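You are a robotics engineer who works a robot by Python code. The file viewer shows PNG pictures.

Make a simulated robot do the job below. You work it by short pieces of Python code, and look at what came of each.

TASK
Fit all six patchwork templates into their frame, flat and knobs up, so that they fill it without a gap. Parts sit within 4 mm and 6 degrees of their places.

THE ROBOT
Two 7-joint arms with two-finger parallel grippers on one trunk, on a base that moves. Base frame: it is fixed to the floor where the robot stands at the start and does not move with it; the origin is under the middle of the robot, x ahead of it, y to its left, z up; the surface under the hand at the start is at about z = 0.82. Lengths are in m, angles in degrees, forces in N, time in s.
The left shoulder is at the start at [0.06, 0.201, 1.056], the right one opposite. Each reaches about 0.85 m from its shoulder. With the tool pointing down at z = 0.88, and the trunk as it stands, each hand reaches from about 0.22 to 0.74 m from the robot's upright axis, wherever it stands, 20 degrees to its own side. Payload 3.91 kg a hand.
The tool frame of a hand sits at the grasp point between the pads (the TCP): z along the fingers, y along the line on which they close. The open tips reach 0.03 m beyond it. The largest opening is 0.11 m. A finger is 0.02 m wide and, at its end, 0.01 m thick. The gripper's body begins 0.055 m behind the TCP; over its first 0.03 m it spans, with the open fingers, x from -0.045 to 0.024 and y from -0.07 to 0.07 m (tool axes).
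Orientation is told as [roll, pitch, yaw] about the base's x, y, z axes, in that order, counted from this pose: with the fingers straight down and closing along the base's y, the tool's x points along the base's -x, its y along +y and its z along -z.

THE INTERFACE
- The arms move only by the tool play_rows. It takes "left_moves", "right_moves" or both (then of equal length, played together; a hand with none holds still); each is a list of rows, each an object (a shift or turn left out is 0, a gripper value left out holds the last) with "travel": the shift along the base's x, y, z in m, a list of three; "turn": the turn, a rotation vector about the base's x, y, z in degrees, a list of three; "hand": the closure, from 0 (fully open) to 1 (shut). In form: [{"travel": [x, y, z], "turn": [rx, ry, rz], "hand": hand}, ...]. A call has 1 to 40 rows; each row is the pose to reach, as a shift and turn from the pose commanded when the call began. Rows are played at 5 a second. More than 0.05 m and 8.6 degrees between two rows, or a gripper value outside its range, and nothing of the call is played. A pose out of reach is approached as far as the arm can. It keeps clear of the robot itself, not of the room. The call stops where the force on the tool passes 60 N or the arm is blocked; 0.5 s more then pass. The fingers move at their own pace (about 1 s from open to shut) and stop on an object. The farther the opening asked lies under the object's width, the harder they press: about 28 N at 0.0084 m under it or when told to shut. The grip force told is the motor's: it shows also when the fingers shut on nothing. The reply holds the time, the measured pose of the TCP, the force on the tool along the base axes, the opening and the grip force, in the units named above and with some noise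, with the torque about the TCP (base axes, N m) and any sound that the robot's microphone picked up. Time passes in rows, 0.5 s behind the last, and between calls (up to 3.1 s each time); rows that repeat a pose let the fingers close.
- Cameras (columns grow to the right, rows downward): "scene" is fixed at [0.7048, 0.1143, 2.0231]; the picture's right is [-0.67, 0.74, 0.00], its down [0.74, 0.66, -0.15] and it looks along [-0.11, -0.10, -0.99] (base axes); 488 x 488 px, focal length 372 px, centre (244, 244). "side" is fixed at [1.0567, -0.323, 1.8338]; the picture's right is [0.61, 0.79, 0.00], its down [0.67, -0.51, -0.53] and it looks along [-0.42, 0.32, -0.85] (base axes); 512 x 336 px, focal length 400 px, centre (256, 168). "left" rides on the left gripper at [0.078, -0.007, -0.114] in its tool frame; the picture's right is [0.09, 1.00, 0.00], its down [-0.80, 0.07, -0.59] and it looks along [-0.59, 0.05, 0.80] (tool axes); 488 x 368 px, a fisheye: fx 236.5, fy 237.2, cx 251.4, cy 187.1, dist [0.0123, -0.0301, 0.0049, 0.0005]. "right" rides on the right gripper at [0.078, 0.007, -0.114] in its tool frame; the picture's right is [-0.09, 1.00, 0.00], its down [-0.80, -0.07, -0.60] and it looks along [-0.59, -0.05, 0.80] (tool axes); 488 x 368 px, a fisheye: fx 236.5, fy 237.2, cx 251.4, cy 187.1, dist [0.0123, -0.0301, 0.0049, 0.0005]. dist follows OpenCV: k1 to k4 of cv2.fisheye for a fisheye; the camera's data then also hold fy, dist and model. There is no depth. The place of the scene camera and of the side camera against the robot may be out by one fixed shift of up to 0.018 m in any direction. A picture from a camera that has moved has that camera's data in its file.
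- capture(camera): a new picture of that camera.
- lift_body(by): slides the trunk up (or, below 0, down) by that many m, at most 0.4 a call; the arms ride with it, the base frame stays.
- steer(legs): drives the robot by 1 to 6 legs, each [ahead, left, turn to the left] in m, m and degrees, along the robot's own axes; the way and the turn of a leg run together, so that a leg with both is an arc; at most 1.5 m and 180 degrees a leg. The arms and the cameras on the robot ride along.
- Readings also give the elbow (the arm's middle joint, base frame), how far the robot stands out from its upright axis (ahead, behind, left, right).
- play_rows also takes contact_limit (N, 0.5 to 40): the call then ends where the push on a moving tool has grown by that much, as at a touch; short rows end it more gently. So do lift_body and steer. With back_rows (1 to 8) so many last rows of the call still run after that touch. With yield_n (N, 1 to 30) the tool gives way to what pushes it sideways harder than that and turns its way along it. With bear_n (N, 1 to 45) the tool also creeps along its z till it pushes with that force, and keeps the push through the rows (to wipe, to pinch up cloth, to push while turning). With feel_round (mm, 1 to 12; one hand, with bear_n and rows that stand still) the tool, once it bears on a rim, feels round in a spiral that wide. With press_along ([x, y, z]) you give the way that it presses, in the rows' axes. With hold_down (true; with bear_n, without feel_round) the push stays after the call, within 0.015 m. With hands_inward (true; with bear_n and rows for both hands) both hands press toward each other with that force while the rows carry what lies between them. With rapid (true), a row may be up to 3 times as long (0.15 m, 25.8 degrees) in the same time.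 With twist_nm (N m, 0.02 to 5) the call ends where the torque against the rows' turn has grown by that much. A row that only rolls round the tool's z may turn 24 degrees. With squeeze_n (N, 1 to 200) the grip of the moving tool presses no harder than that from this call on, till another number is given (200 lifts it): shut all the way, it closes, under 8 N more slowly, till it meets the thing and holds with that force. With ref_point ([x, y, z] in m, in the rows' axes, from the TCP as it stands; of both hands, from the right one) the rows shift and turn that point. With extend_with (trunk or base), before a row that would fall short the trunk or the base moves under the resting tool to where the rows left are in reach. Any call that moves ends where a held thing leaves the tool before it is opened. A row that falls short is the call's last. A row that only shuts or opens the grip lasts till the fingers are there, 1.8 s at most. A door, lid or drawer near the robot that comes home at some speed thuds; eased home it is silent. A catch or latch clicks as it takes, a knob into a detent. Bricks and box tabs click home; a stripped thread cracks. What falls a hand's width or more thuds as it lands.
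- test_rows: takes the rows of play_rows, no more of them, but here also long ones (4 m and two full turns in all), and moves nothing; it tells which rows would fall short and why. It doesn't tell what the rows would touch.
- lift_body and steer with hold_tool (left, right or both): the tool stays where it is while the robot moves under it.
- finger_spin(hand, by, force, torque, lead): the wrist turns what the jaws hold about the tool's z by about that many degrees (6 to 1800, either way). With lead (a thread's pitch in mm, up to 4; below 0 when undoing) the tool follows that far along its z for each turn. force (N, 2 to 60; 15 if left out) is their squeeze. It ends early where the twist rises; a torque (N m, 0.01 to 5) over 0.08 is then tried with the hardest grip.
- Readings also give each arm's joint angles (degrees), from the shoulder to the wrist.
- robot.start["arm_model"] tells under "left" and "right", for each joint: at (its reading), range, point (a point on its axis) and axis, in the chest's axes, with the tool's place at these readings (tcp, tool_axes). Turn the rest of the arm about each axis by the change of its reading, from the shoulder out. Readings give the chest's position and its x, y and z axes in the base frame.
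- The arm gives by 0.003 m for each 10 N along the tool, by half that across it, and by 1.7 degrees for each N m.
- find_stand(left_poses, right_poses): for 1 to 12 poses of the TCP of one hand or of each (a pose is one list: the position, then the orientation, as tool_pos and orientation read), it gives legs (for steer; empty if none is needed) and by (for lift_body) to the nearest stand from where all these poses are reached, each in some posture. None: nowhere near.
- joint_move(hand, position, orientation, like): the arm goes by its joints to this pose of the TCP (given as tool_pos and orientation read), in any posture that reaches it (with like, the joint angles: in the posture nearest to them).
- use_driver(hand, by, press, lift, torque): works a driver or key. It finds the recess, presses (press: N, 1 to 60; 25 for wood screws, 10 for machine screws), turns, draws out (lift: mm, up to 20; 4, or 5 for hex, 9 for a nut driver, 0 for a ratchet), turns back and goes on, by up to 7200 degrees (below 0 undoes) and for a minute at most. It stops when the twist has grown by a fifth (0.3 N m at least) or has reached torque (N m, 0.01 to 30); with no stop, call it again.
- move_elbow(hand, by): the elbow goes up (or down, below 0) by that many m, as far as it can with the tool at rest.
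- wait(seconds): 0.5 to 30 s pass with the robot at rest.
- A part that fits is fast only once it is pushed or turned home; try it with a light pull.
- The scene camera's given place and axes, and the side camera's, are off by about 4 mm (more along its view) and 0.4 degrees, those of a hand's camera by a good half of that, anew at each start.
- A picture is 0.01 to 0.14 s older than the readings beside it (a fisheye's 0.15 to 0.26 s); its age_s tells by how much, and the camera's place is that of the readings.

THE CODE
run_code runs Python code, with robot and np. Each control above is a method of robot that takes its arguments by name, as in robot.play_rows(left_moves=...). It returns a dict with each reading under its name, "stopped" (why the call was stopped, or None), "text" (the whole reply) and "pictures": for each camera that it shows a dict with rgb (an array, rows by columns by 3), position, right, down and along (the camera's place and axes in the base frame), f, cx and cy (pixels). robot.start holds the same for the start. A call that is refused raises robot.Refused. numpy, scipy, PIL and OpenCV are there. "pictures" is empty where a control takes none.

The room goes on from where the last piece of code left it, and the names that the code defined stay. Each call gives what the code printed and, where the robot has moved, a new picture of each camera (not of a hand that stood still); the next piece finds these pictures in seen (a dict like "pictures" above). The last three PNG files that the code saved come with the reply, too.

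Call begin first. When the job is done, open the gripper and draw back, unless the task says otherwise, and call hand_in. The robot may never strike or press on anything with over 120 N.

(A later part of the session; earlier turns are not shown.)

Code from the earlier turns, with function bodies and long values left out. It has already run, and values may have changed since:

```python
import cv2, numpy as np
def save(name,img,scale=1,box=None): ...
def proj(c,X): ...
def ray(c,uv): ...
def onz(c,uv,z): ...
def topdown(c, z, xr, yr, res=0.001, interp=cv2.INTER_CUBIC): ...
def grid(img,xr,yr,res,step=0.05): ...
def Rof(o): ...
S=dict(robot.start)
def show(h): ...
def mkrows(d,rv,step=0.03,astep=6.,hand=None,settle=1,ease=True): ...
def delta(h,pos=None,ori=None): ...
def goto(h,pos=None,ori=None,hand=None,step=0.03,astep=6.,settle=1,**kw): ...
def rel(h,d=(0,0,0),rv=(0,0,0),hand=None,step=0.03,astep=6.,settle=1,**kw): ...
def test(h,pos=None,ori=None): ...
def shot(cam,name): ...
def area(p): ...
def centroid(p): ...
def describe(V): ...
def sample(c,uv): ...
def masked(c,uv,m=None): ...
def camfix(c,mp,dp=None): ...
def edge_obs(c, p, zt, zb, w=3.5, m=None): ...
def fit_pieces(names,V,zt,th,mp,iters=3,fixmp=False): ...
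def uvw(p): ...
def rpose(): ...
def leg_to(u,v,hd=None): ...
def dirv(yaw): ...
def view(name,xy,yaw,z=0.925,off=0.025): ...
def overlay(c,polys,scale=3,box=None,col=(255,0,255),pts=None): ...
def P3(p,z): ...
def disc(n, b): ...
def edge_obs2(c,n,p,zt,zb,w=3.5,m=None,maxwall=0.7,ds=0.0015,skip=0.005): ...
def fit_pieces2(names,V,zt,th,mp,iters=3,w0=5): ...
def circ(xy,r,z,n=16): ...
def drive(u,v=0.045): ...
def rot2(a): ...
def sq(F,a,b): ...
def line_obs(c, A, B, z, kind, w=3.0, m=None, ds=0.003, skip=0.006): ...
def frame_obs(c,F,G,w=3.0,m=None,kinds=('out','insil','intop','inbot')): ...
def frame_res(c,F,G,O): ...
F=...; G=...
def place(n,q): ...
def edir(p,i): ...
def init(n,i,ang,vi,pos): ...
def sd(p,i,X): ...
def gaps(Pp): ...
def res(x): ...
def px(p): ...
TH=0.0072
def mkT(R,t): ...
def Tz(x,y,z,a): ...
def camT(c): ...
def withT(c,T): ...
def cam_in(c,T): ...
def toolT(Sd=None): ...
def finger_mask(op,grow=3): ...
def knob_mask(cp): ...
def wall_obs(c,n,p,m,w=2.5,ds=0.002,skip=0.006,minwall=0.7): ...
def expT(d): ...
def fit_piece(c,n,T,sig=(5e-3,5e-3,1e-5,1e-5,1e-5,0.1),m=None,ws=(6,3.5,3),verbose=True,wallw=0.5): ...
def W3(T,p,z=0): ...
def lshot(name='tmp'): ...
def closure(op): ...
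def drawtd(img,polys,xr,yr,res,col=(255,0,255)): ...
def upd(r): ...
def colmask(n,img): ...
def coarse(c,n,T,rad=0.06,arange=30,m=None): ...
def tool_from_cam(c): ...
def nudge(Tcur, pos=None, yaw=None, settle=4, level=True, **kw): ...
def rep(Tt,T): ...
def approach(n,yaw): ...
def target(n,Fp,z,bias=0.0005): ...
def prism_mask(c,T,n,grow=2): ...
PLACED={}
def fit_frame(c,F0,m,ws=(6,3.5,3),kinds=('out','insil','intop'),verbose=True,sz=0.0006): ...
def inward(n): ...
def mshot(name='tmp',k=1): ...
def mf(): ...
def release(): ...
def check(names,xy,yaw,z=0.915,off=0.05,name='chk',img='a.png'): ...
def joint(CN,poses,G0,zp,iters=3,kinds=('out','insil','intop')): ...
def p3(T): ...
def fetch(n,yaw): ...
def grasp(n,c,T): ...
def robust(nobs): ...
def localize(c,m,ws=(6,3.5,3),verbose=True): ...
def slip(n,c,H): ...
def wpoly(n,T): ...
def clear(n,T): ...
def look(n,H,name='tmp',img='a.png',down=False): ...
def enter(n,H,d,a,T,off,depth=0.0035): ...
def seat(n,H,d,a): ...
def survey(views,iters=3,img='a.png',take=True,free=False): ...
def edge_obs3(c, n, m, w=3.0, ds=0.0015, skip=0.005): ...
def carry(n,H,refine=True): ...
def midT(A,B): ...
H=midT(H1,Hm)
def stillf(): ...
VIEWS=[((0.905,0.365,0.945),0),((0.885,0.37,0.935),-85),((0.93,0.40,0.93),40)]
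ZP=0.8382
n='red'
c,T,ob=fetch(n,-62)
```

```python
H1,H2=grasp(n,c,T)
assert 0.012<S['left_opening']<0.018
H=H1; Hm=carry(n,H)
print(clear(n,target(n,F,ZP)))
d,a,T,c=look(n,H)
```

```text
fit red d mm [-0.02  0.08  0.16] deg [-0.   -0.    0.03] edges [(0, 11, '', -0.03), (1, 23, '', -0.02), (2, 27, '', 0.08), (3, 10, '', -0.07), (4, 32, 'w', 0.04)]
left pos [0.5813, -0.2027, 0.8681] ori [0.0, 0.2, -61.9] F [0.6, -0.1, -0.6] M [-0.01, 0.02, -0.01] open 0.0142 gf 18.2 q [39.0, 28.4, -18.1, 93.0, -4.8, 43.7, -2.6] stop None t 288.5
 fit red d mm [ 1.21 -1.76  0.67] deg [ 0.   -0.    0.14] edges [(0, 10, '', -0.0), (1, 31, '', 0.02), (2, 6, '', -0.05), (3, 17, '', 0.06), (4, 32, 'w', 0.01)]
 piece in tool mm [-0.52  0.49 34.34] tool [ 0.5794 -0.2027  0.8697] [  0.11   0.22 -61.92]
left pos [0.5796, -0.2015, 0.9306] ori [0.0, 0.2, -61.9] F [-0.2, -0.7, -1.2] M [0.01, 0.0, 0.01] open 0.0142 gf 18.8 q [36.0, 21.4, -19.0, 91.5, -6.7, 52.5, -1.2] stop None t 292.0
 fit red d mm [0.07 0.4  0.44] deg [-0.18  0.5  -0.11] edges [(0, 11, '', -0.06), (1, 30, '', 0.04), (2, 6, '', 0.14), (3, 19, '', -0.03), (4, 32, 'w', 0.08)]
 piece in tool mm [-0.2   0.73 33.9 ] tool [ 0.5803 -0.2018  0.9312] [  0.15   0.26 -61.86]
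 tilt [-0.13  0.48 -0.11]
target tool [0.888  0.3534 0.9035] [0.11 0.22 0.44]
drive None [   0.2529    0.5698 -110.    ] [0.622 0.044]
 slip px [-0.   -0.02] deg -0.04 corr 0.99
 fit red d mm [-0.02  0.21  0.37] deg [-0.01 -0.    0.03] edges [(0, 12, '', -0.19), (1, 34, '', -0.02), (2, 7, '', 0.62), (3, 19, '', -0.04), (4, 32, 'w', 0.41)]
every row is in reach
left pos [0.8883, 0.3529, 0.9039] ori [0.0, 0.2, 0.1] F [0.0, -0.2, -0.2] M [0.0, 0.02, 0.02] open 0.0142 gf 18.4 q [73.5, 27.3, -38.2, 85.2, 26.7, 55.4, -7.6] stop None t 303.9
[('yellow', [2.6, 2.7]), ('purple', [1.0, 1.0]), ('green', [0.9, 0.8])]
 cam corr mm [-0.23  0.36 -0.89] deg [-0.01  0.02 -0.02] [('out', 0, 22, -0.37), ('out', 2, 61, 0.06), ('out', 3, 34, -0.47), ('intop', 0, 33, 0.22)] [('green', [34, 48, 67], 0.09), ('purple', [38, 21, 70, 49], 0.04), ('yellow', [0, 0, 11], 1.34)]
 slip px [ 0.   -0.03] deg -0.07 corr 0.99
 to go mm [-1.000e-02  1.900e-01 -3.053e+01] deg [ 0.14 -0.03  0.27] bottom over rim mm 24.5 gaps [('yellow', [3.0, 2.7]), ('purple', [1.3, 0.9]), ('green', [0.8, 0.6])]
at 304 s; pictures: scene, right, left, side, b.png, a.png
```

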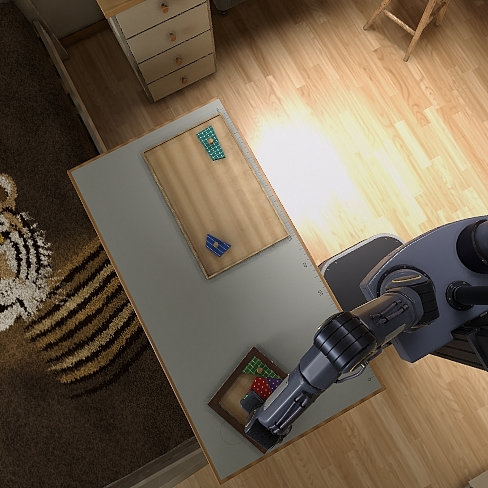

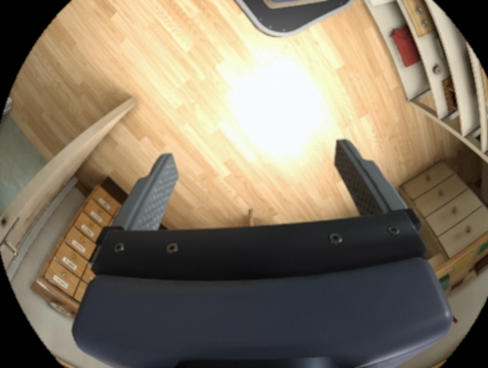

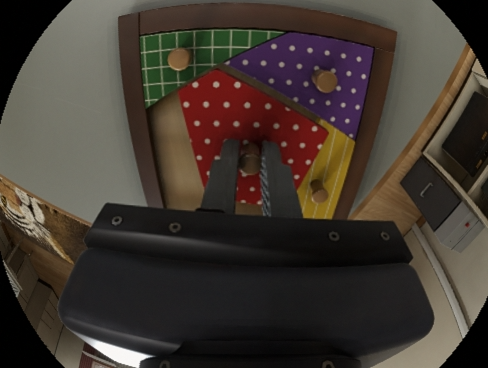

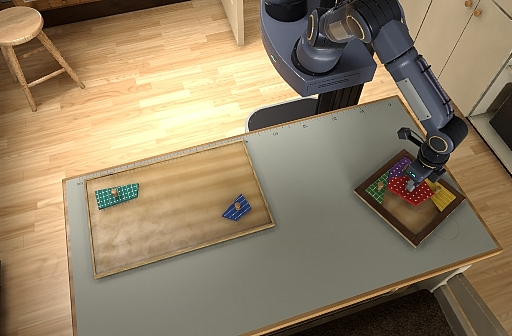

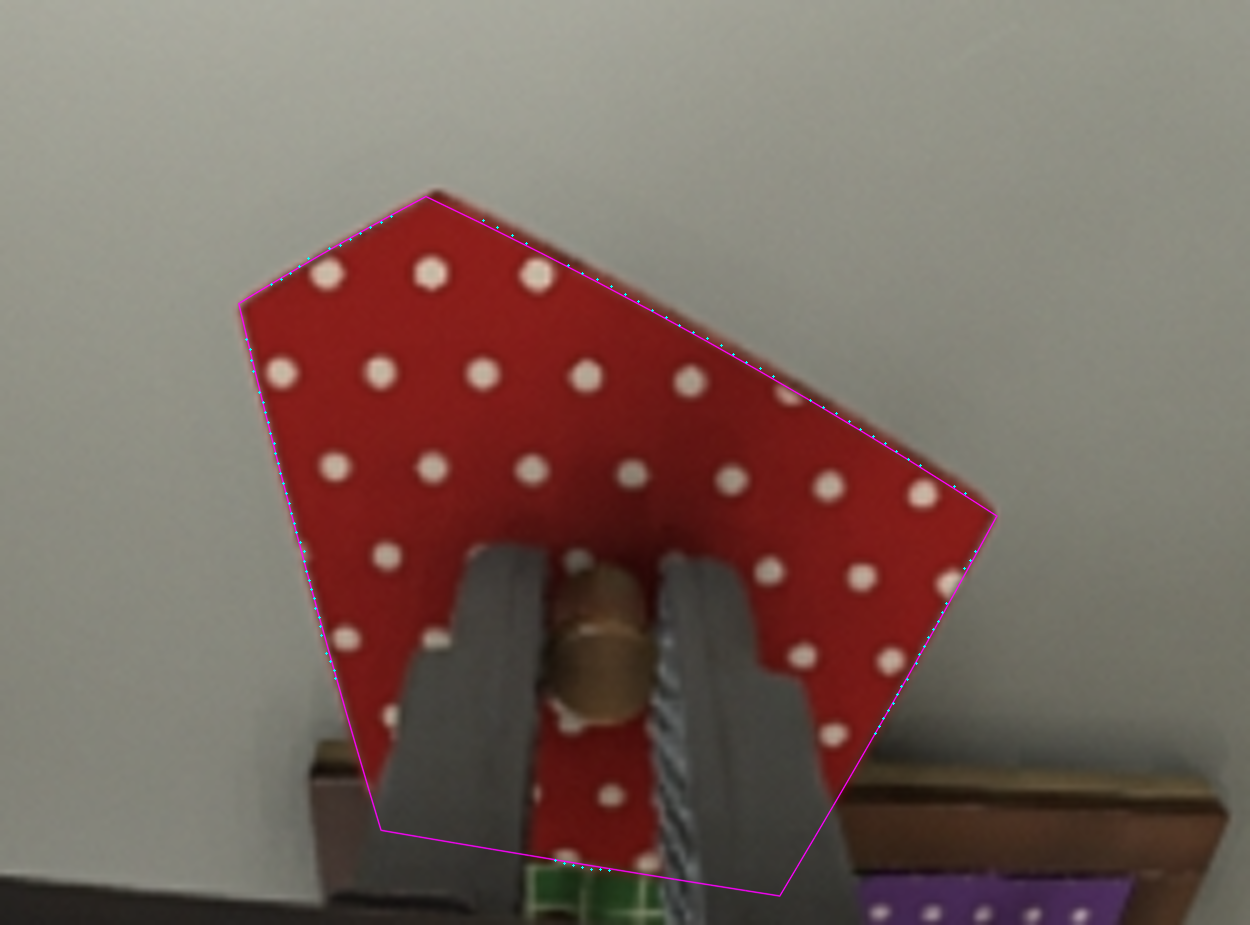

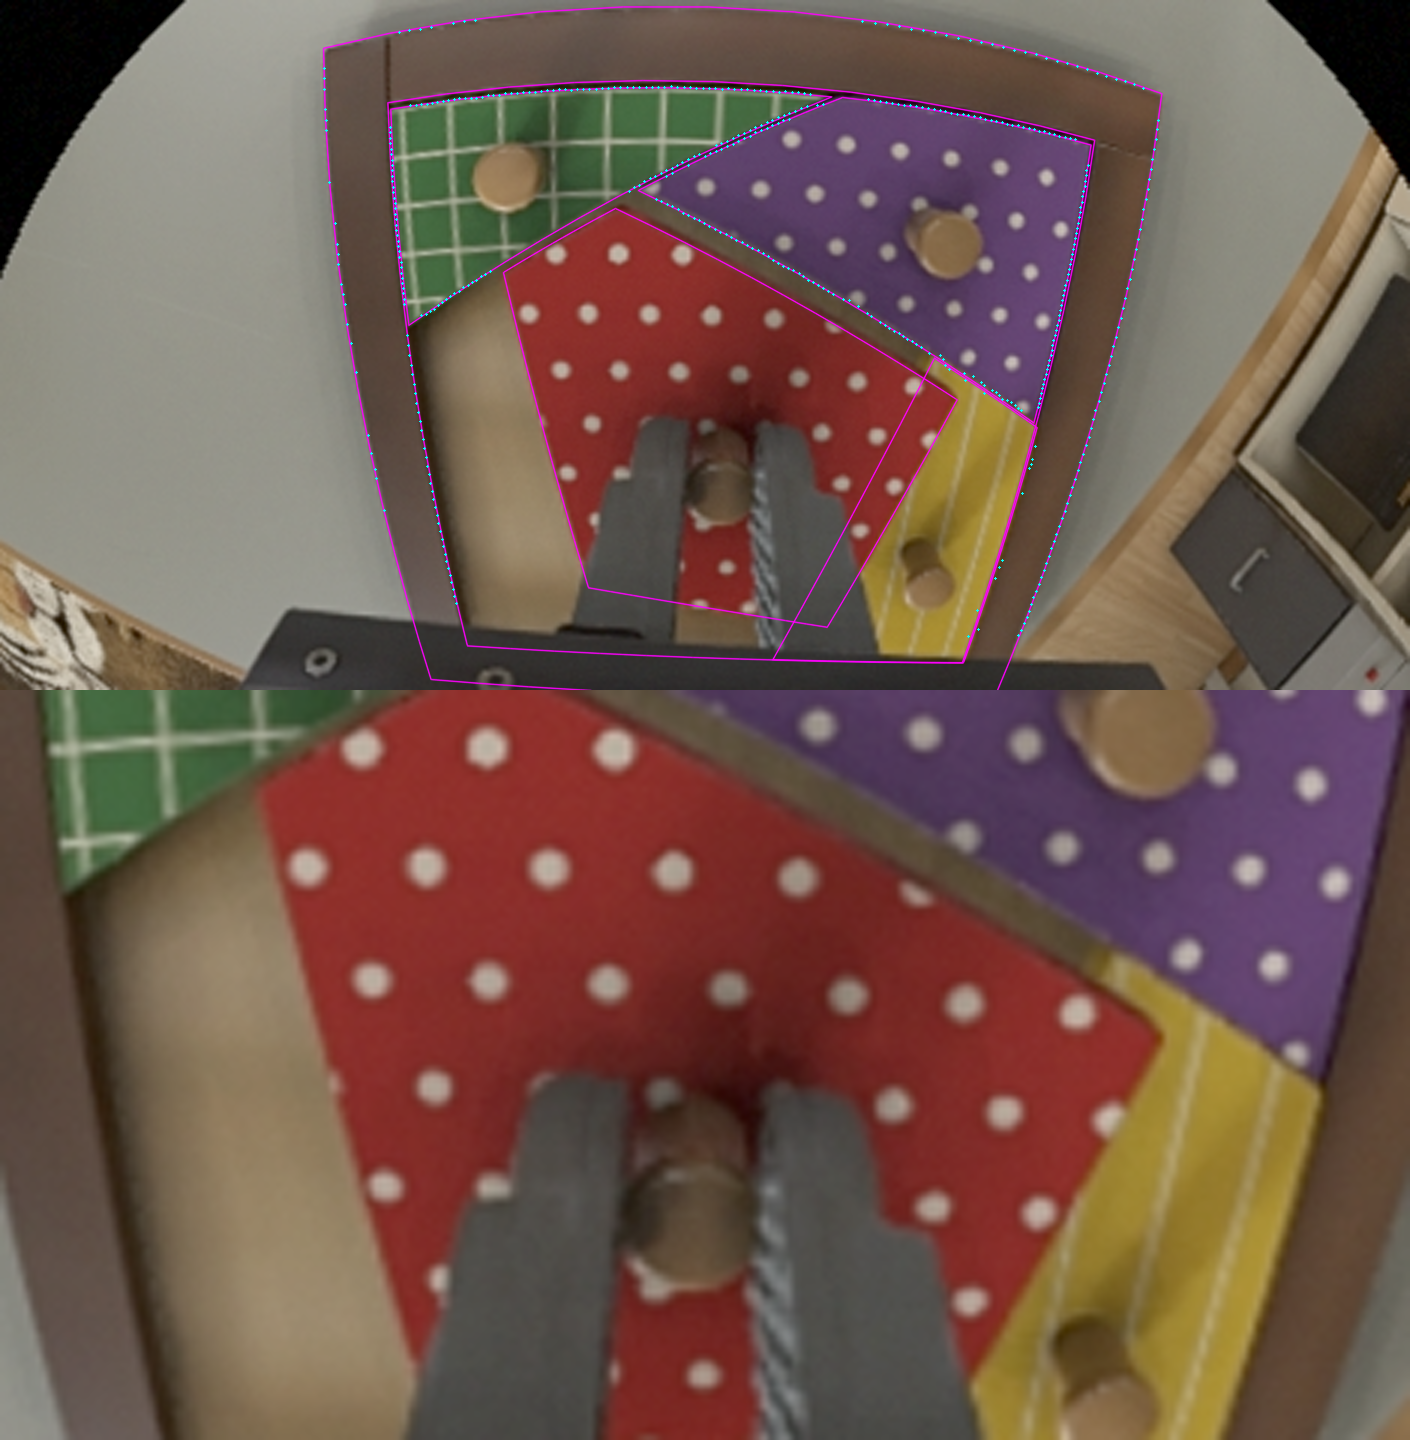

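```python
d,a,T,c=enter(n,H,d,a,T,np.array([0.004,-0.001]),depth=0.004)
assert T[2,3]-TH-G[4]<-0.002
rel('left',(d[0],d[1]+0.0008,0),a,step=0.001,settle=3,contact_limit=2.5); stillf()
d,a,T,c=look(n,H,n+'_in')
```

```text
cam corr mm [0.04 0.16 0.08] deg [ 0.    0.03 -0.42] [('out', 0, 39, -0.15), ('out', 2, 56, 0.06), ('out', 3, 21, -0.7), ('intop', 0, 28, 0.4)] [('green', [34, 54, 67], -0.07), ('purple', [38, 25, 76, 49], -0.13), ('yellow', [0, 0, 9], 1.38)]
 slip px [ 0.   -0.04] deg -0.08 corr 0.99
 to go mm [-3.99  2.1  -8.96] deg [0.13 0.02 0.3 ] bottom over rim mm 3.0 gaps [('yellow', [3.8, 3.5]), ('purple', [5.7, 5.3]), ('green', [3.2, 3.0])]
[-0.27, 0.19, -0.15]
 cam corr mm [-0.12  0.55 -0.98] deg [0.   0.02 0.13] [('out', 0, 15, -0.4), ('out', 2, 54, 0.05), ('out', 3, 17, -0.67), ('intop', 0, 26, 0.3)] [('green', [34, 58, 67], -0.04), ('purple', [38, 21, 35, 49], -0.13), ('yellow', [0, 0, 10], 1.29)]
 slip px [-0.   -0.03] deg -0.1 corr 0.99
 to go mm [-3.99  0.64 -2.51] deg [ 0.11 -0.13 -0.23] bottom over rim mm -3.5 gaps [('yellow', [2.0, 2.4]), ('purple', [4.8, 5.1]), ('green', [3.9, 4.0])]
force [-0.53, -0.1, -0.76] moment [0.01, 0.01, 0.0]
 cam corr mm [ 0.45  0.25 -0.43] deg [-0.01  0.03  0.01] [('out', 0, 25, -0.28), ('out', 2, 52, 0.08), ('out', 3, 24, -0.64), ('intop', 0, 25, 0.51)] [('green', [34, 53, 67], 0.04), ('purple', [38, 24, 21, 49], -0.07), ('yellow', [0, 0, 10], 1.23)]
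 slip px [-0.   -0.03] deg -0.11 corr 0.99
 to go mm [-0.52 -1.03 -1.49] deg [ 0.11 -0.03 -0.2 ] bottom over rim mm -4.5 gaps [('yellow', [1.3, 1.6]), ('purple', [0.9, 1.2]), ('green', [1.8, 1.9])]
at 312 s; pictures: scene, left, side, a.png
```

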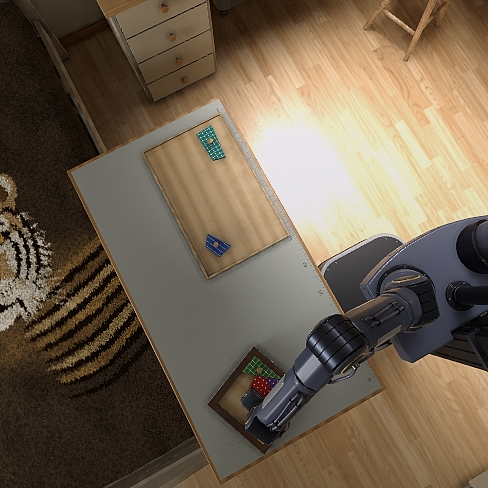

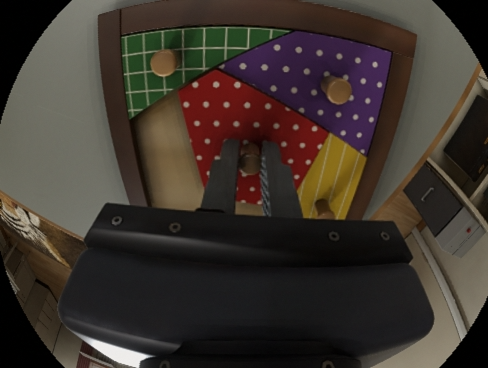

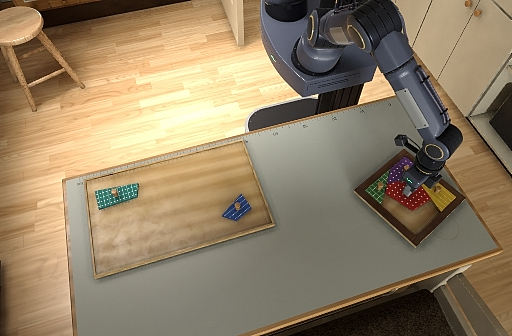

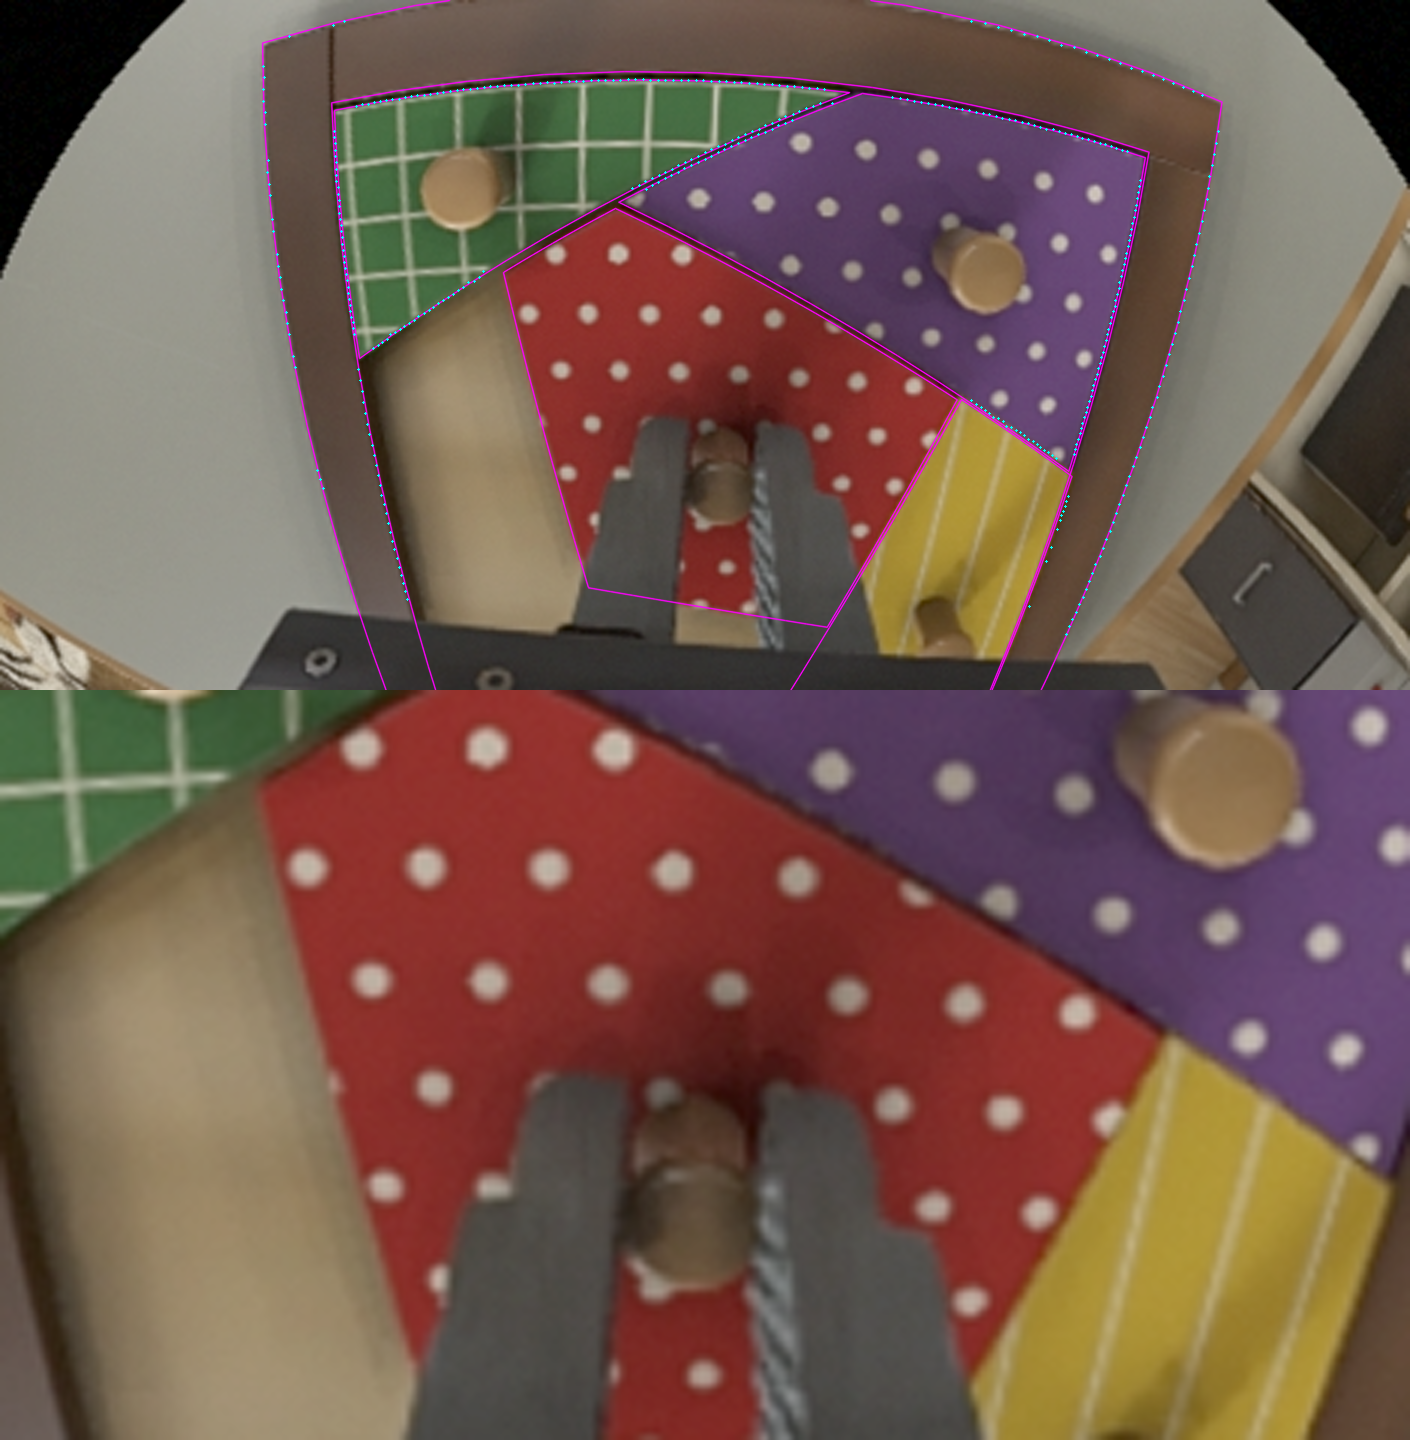

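```python
rel('left',(-0.0028,-0.0003,0),(0,0,-0.1),step=0.0005,settle=3,contact_limit=2.5); stillf()
d,a,T,c=look(n,H,n+'_in',img=None)
r=rel('left',(0,0,-0.005),step=0.001,settle=0,contact_limit=2.5); stillf()
d,a,T,c=look(n,H,n+'_down',down=True)
```

```text
force [1.67, -0.21, -0.55] moment [0.0, -0.08, -0.08]
 cam corr mm [-0.01 -0.26 -1.28] deg [ 0.01  0.01 -0.04] [('out', 0, 15, -0.56), ('out', 2, 52, -0.15), ('out', 3, 30, -1.73), ('intop', 0, 24, 0.56)] [('green', [34, 52, 67], -0.08), ('purple', [38, 21, 21, 48], 0.59), ('yellow', [0, 0, 7], 0.89)]
 slip px [0.   0.02] deg -0.06 corr 0.99
 to go mm [ 1.57 -0.46 -1.78] deg [0.05 0.06 0.03] bottom over rim mm -4.2 gaps [('yellow', [2.6, 2.6]), ('purple', [-0.6, -0.6]), ('green', [-0.2, -0.3])]
STOPPED stopped in row 5 (left hand): the force on the tool changed by as much as was asked; the commanded pose now lies on the row's line, as far along as the tool got
force [0.6, -0.93, 0.04] moment [-0.03, -0.06, -0.06]
 cam corr mm [-0.    0.85 -0.93] deg [0.02 0.03 0.16] [('out', 0, 23, -0.3), ('out', 2, 51, -0.15), ('out', 3, 25, -2.01), ('intop', 0, 24, 0.41)] [('green', [34, 53, 67], 0.02), ('purple', [38, 29, 22, 48], 0.15), ('yellow', [0, 0, 6], 1.14)]
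 slip px [-0.01  0.01] deg 0.08 corr 0.99
 top over ZP mm -0.41
 to go mm [ 1.54 -0.18  0.  ] deg [ 0.15 -0.03 -0.26] bottom over rim mm -6.0 gaps [('yellow', [2.6, 3.0]), ('purple', [-0.7, -0.3]), ('green', [-0.4, -0.3])]
at 317 s; pictures: scene, left, side, a.png
```

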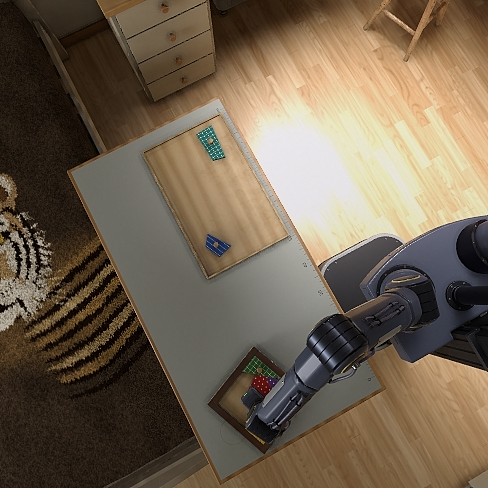

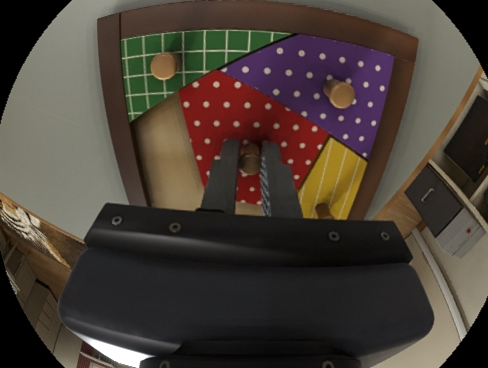

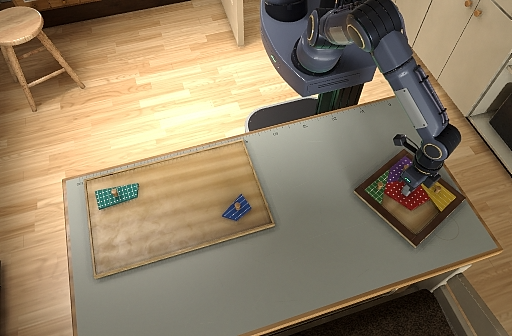

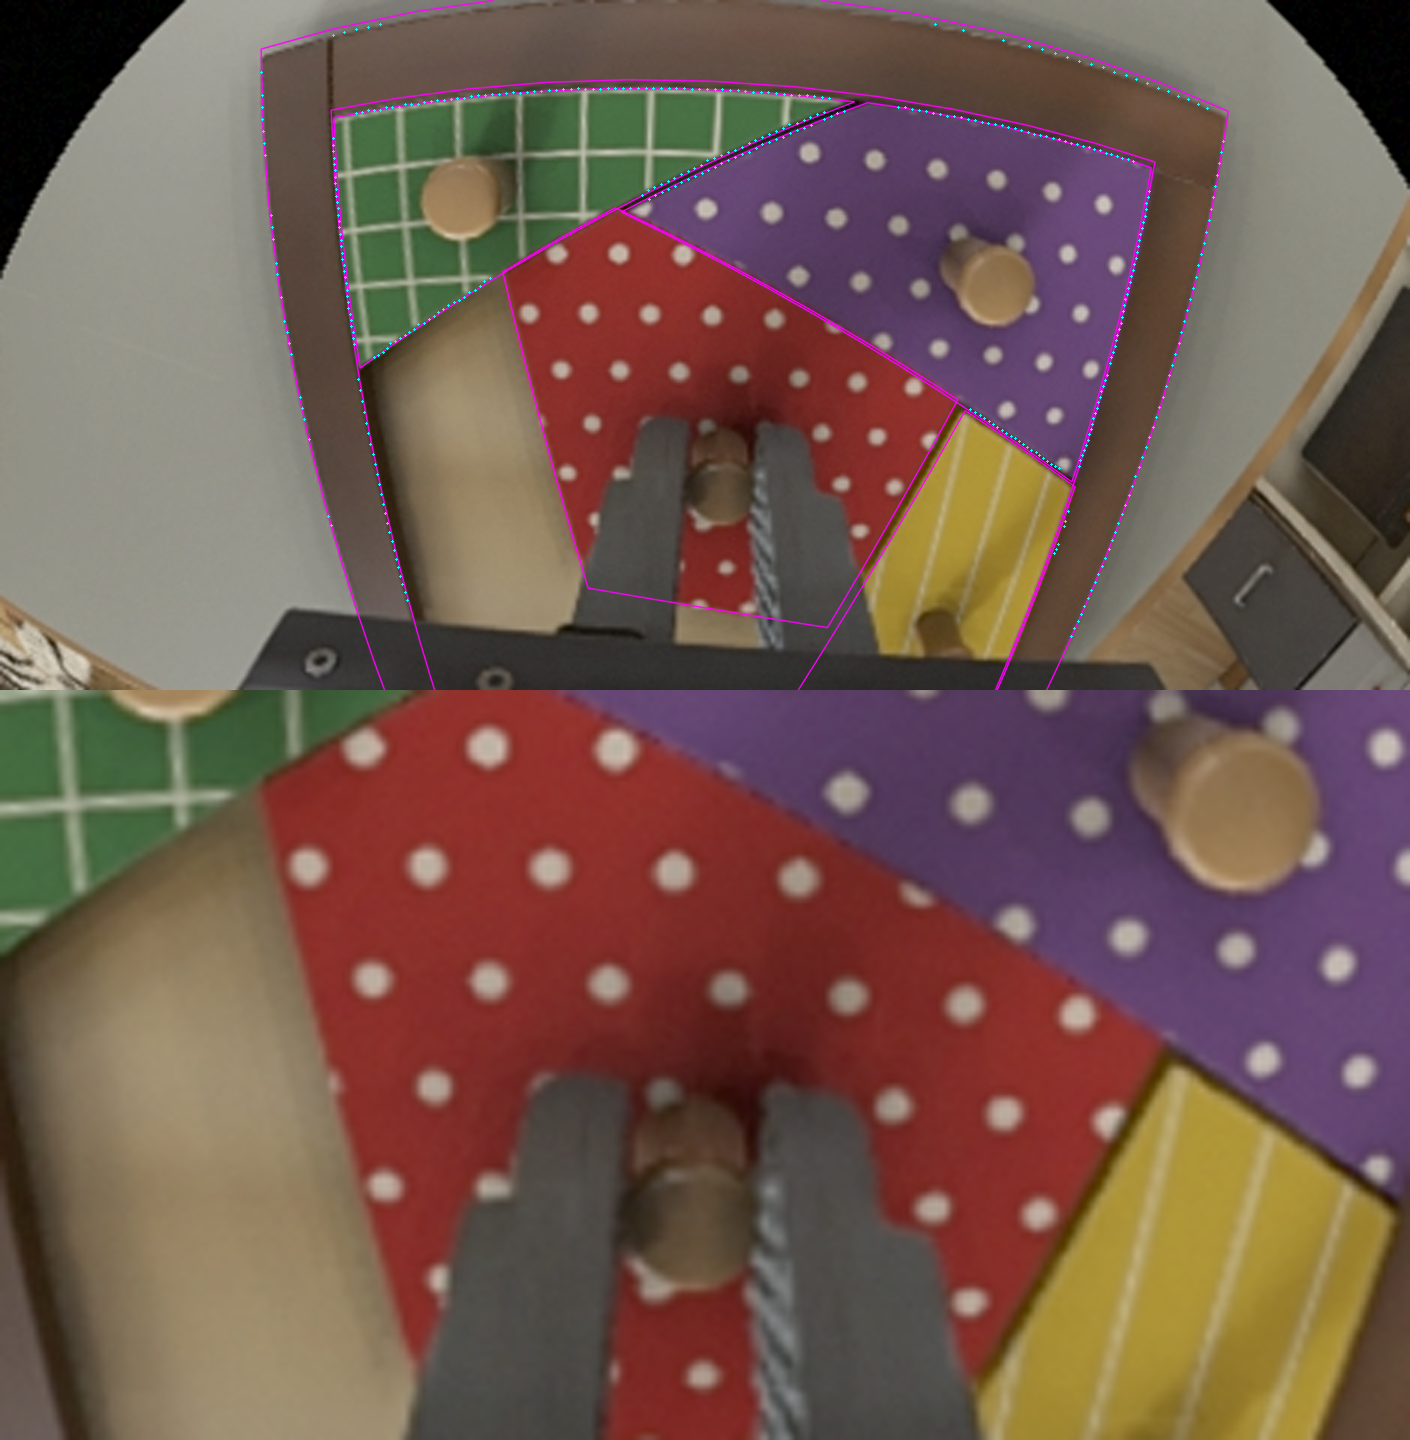

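```python
rel('left',(0.0013,0.0003,0),(0,0,-0.1),step=0.0005,settle=3); stillf()
for k in('green','purple'): PLACED[k][0,3]-=0.0014
PLACED['purple'][1,3]+=0.001; PLACED['green'][1,3]-=0.0005
d,a,T,c=look(n,H,n+'_down',down=True,img=None)
release(); PLACED[n]=Tz(T[0,3],T[1,3],ZP,p3(T)[2])
VIEWS=[((0.905,0.365,0.945),0),((0.885,0.345,0.935),-85),((0.955,0.37,0.93),20)]
cs=survey(VIEWS)
```

```text
force [-0.32, 1.23, 2.12] moment [0.03, 0.0, -0.01]
 cam corr mm [-0.29 -0.08 -0.8 ] deg [-0.02  0.03 -0.03] [('out', 0, 16, -0.19), ('out', 2, 51, 0.06), ('out', 3, 31, -0.25), ('intop', 0, 25, 0.44)] [('green', [34, 53, 67], 0.11), ('purple', [38, 30, 22, 49], -0.0), ('yellow', [0, 0, 8], 1.15)]
 slip px [0.01 0.01] deg 0.07 corr 0.99
 top over ZP mm -0.28
 to go mm [ 1.88 -1.06  0.  ] deg [ 0.13 -0.11 -0.23] bottom over rim mm -6.0 gaps [('yellow', [1.9, 2.2]), ('purple', [0.4, 0.7]), ('green', [1.3, 1.3])]
left pos [0.8879, 0.3544, 0.8722] ori [0.3, 0.2, 0.3] F [-1.5, 0.2, 0.1] M [0.0, -0.01, -0.01] open 0.0343 gf 0.1 q [74.8, 30.6, -36.6, 86.2, 28.9, 51.6, -9.0] stop None t 321.4
n 1689 med 0.155
green off mm [0.25 0.69] deg 0.12 [1, 47, 76] [('wall3', [1.0, 1.2]), ('wall0', [1.5, 1.6]), ('purple', [1.6, 1.4]), ('red', [1.2, 1.1])]
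purple off mm [0.08 0.3 ] deg -0.14 [91, 57, 134, 101] [('wall2', [0.7, 0.5]), ('wall3', [1.1, 0.9]), ('yellow', [1.6, 1.9]), ('red', [0.5, 0.8]), ('green', [1.6, 1.4])]
yellow off mm [-0.33  0.44] deg 0.16 [52, 100, 30, 57] [('wall1', [1.1, 1.3]), ('wall2', [0.3, 0.6]), ('red', [1.4, 1.2]), ('purple', [1.6, 1.9])]
red off mm [-1.11  1.22] deg 0.06 [18, 120, 87, 106, 118] [('yellow', [1.4, 1.2]), ('purple', [0.5, 0.8]), ('green', [1.2, 1.1])]
at 334 s; pictures: scene, left, side, a.png
```

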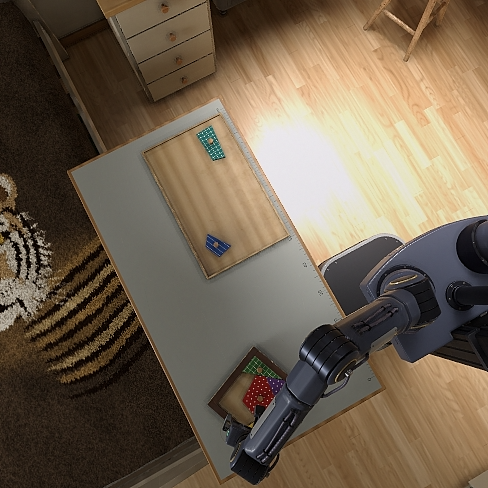

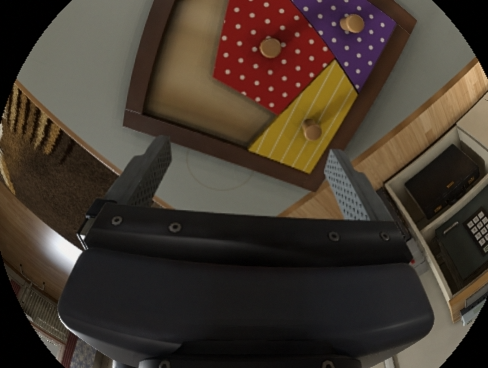

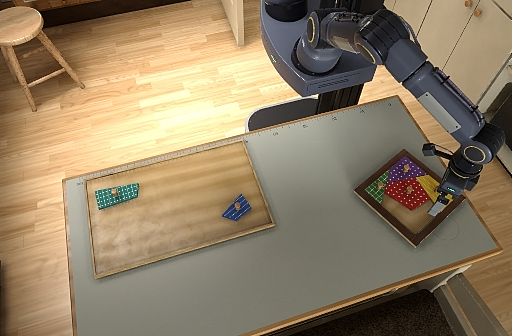

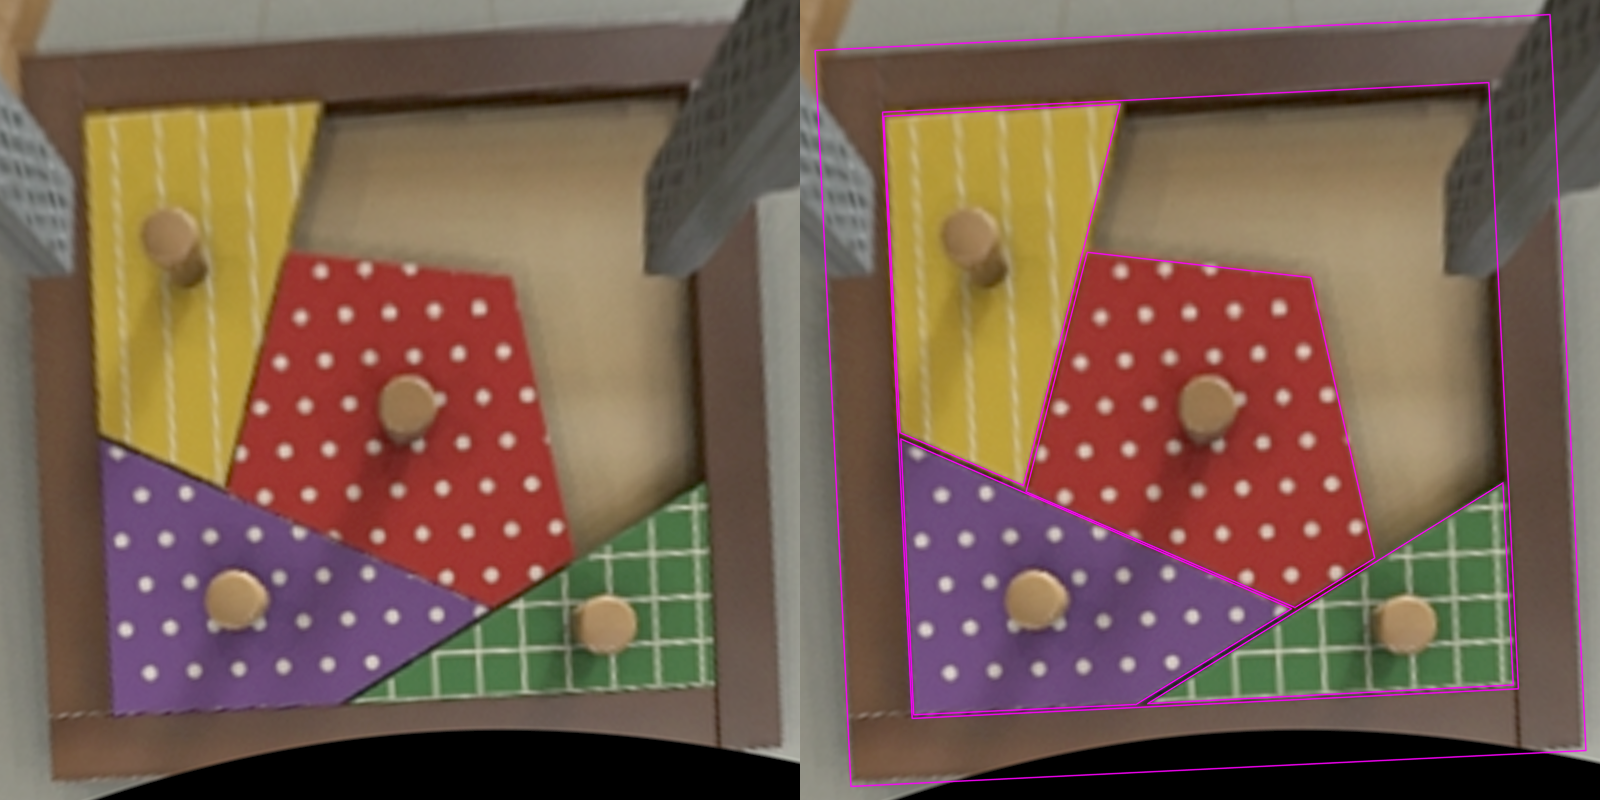

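```python
n='blue'
c,T,ob=fetch(n,65)
```

```text
drive None [   0.155     0.2999 -109.9   ] [0.335 0.044]
every row is in reach
left pos [0.6367, -0.0565, 0.9204] ori [0.1, 0.1, 64.9] F [0.9, 0.3, -0.3] M [-0.06, -0.02, 0.0] open 0.0399 gf 0.0 q [23.6, 17.4, -57.3, 105.9, 14.6, 45.2, 89.1] stop None t 343.2
 coarse blue score 0.74 shift mm 1.0 -1.0 deg 0.0
 fit blue d mm [ 0.03 -0.28  0.  ] deg [ 0.   -0.    0.03] edges [(0, 32, 'w', 0.36), (1, 22, '', 0.12), (2, 25, '', 0.05), (3, 18, '', 0.3)]
 coarse blue score 0.66 shift mm -1.0 1.0 deg 0.0
 fit blue d mm [ 0.09 -0.68  0.  ] deg [ 0.   -0.    0.19] edges [(0, 25, 'w', 0.12), (1, 22, '', 0.13), (2, 15, '', -0.04), (3, 16, '', 0.35)]
 piece in tool mm [-0.1  -0.34 61.12] tool [ 0.6353 -0.0558  0.8958] [-0.07 -0.16 65.31]
 fit blue d mm [ 0.34 -0.39  0.  ] deg [ 0.  -0.  -0.1] edges [(0, 21, 'w', 0.18), (1, 22, '', 0.11), (2, 10, '', -0.07), (3, 14, '', 0.28)]
 piece in tool mm [ 0.78  0.41 37.67] tool [ 0.6368 -0.0557  0.8724] [-2.000e-02 -2.000e-01  6.489e+01]
left pos [0.6357, -0.0565, 0.8736] ori [0.1, -0.4, 64.7] F [0.1, -0.1, 0.4] M [-0.02, 0.01, -0.03] open 0.0399 gf 0.0 q [31.4, 24.2, -51.2, 107.1, 22.4, 38.9, 82.8] stop None t 347.2
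at 347 s; pictures: scene, right, left, side, a.png
```

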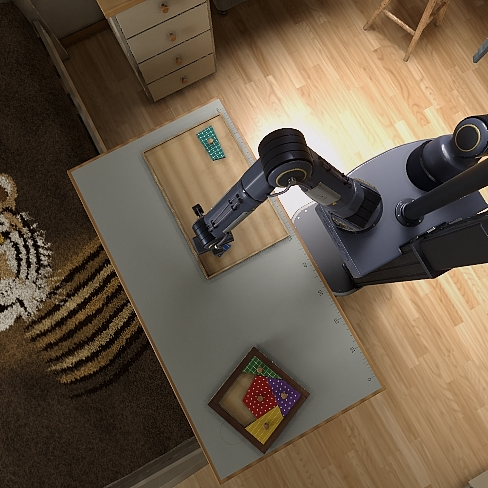

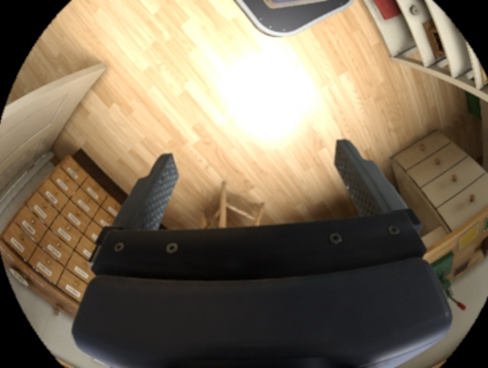

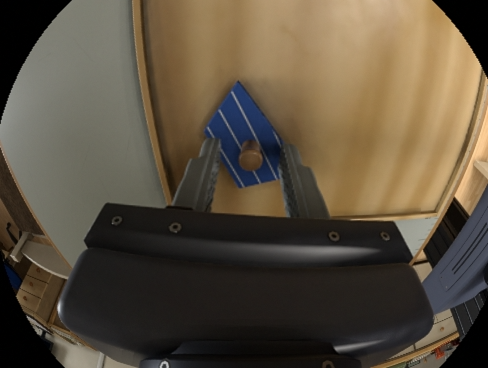

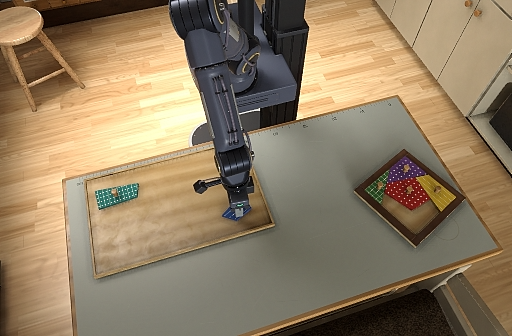

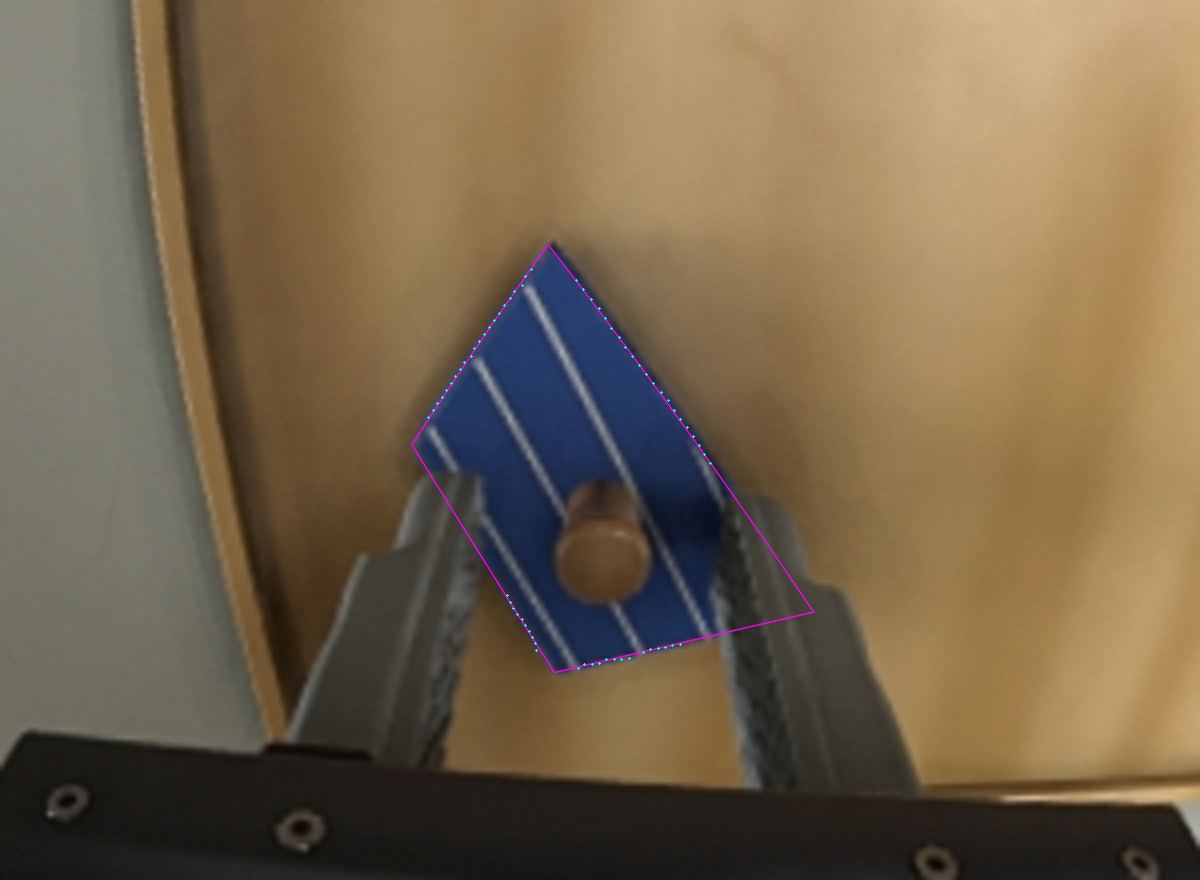

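```python
H1,H2=grasp(n,c,T)
assert 0.012<S['left_opening']<0.018
H=H1; Hm=carry(n,H)
print(clear(n,target(n,F,ZP)))
d,a,T,c=look(n,H)
```

```text
fit blue d mm [-0.14 -0.19  0.54] deg [0. 0. 0.] edges [(0, 21, 'w', -0.01), (1, 22, '', 0.07), (2, 10, '', -0.07), (3, 15, '', 0.06)]
left pos [0.6358, -0.057, 0.8704] ori [-0.2, 0.0, 64.8] F [-0.5, 0.0, -0.2] M [0.01, -0.01, -0.01] open 0.015 gf 17.9 q [32.1, 24.4, -50.5, 107.3, 23.1, 38.3, 82.0] stop None t 350.6
 fit blue d mm [-0.28 -1.26  1.35] deg [ 0.   -0.   -0.09] edges [(0, 20, 'w', 0.19), (1, 22, '', 0.09), (2, 5, '', -0.03), (3, 6, '', 0.78)]
 piece in tool mm [-0.22  0.21 34.64] tool [ 0.6358 -0.0575  0.8707] [-2.800e-01  6.000e-02  6.474e+01]
left pos [0.6358, -0.0569, 0.9317] ori [-0.2, 0.0, 64.8] F [-0.8, -0.3, -0.1] M [-0.03, 0.0, 0.01] open 0.015 gf 18.1 q [21.3, 15.7, -58.9, 105.5, 12.3, 46.8, 90.9] stop None t 354.1
 fit blue d mm [-0.24 -0.6   0.61] deg [ 0.39 -1.09 -0.06] edges [(0, 20, 'w', 0.36), (1, 22, '', 0.0), (2, 5, '', 0.24), (3, 6, '', 0.12)]
 piece in tool mm [ 0.43  0.16 34.03] tool [ 0.6362 -0.0567  0.9324] [-2.10e-01  6.00e-02  6.49e+01]
 tilt [ 0.42 -1.03  0.13]
target tool [0.8957 0.2908 0.9038] [ -0.28   0.06 -27.95]
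drive None [   0.2584    0.5681 -110.5   ] [0.622 0.05 ]
 slip px [ 0.03 -0.  ] deg -0.04 corr 0.99
 fit blue d mm [-0.06  0.42  0.29] deg [0.   0.   0.15] edges [(0, 19, 'w', -0.08), (1, 22, '', 0.09), (2, 5, '', -0.57), (3, 5, '', 0.99)]
every row is in reach
left pos [0.8969, 0.2908, 0.9041] ori [-0.1, -0.1, -28.1] F [0.7, 0.4, -0.2] M [0.02, -0.01, -0.01] open 0.015 gf 18.6 q [65.6, 30.6, -41.3, 80.3, 27.5, 57.5, -28.5] stop None t 367.1
[('wall0', [0.9, 0.9]), ('green', [1.2, 1.1]), ('red', [3.2, 3.3])]
 cam corr mm [ 0.21  1.42 -1.58] deg [-0.    0.04 -0.17] [('out', 0, 18, -0.64), ('out', 1, 35, -0.08), ('out', 2, 41, -0.13), ('out', 3, 11, -0.77), ('intop', 1, 19, 0.22)] [('green', [34, 45, 44], 0.07), ('purple', [0, 20, 72, 31], -0.04), ('yellow', [0, 21, 19, 21], 1.26), ('red', [13, 46, 34, 35, 44], 0.28)]
 slip px [0.02 0.03] deg -0.0 corr 0.97
 to go mm [ -0.58   0.64 -29.54] deg [0.01 0.2  0.23] bottom over rim mm 23.5 gaps [('wall0', [0.3, 0.1]), ('green', [1.5, 1.2]), ('red', [3.8, 4.2])]
at 367 s; pictures: scene, right, left, side, b.png, a.png
```

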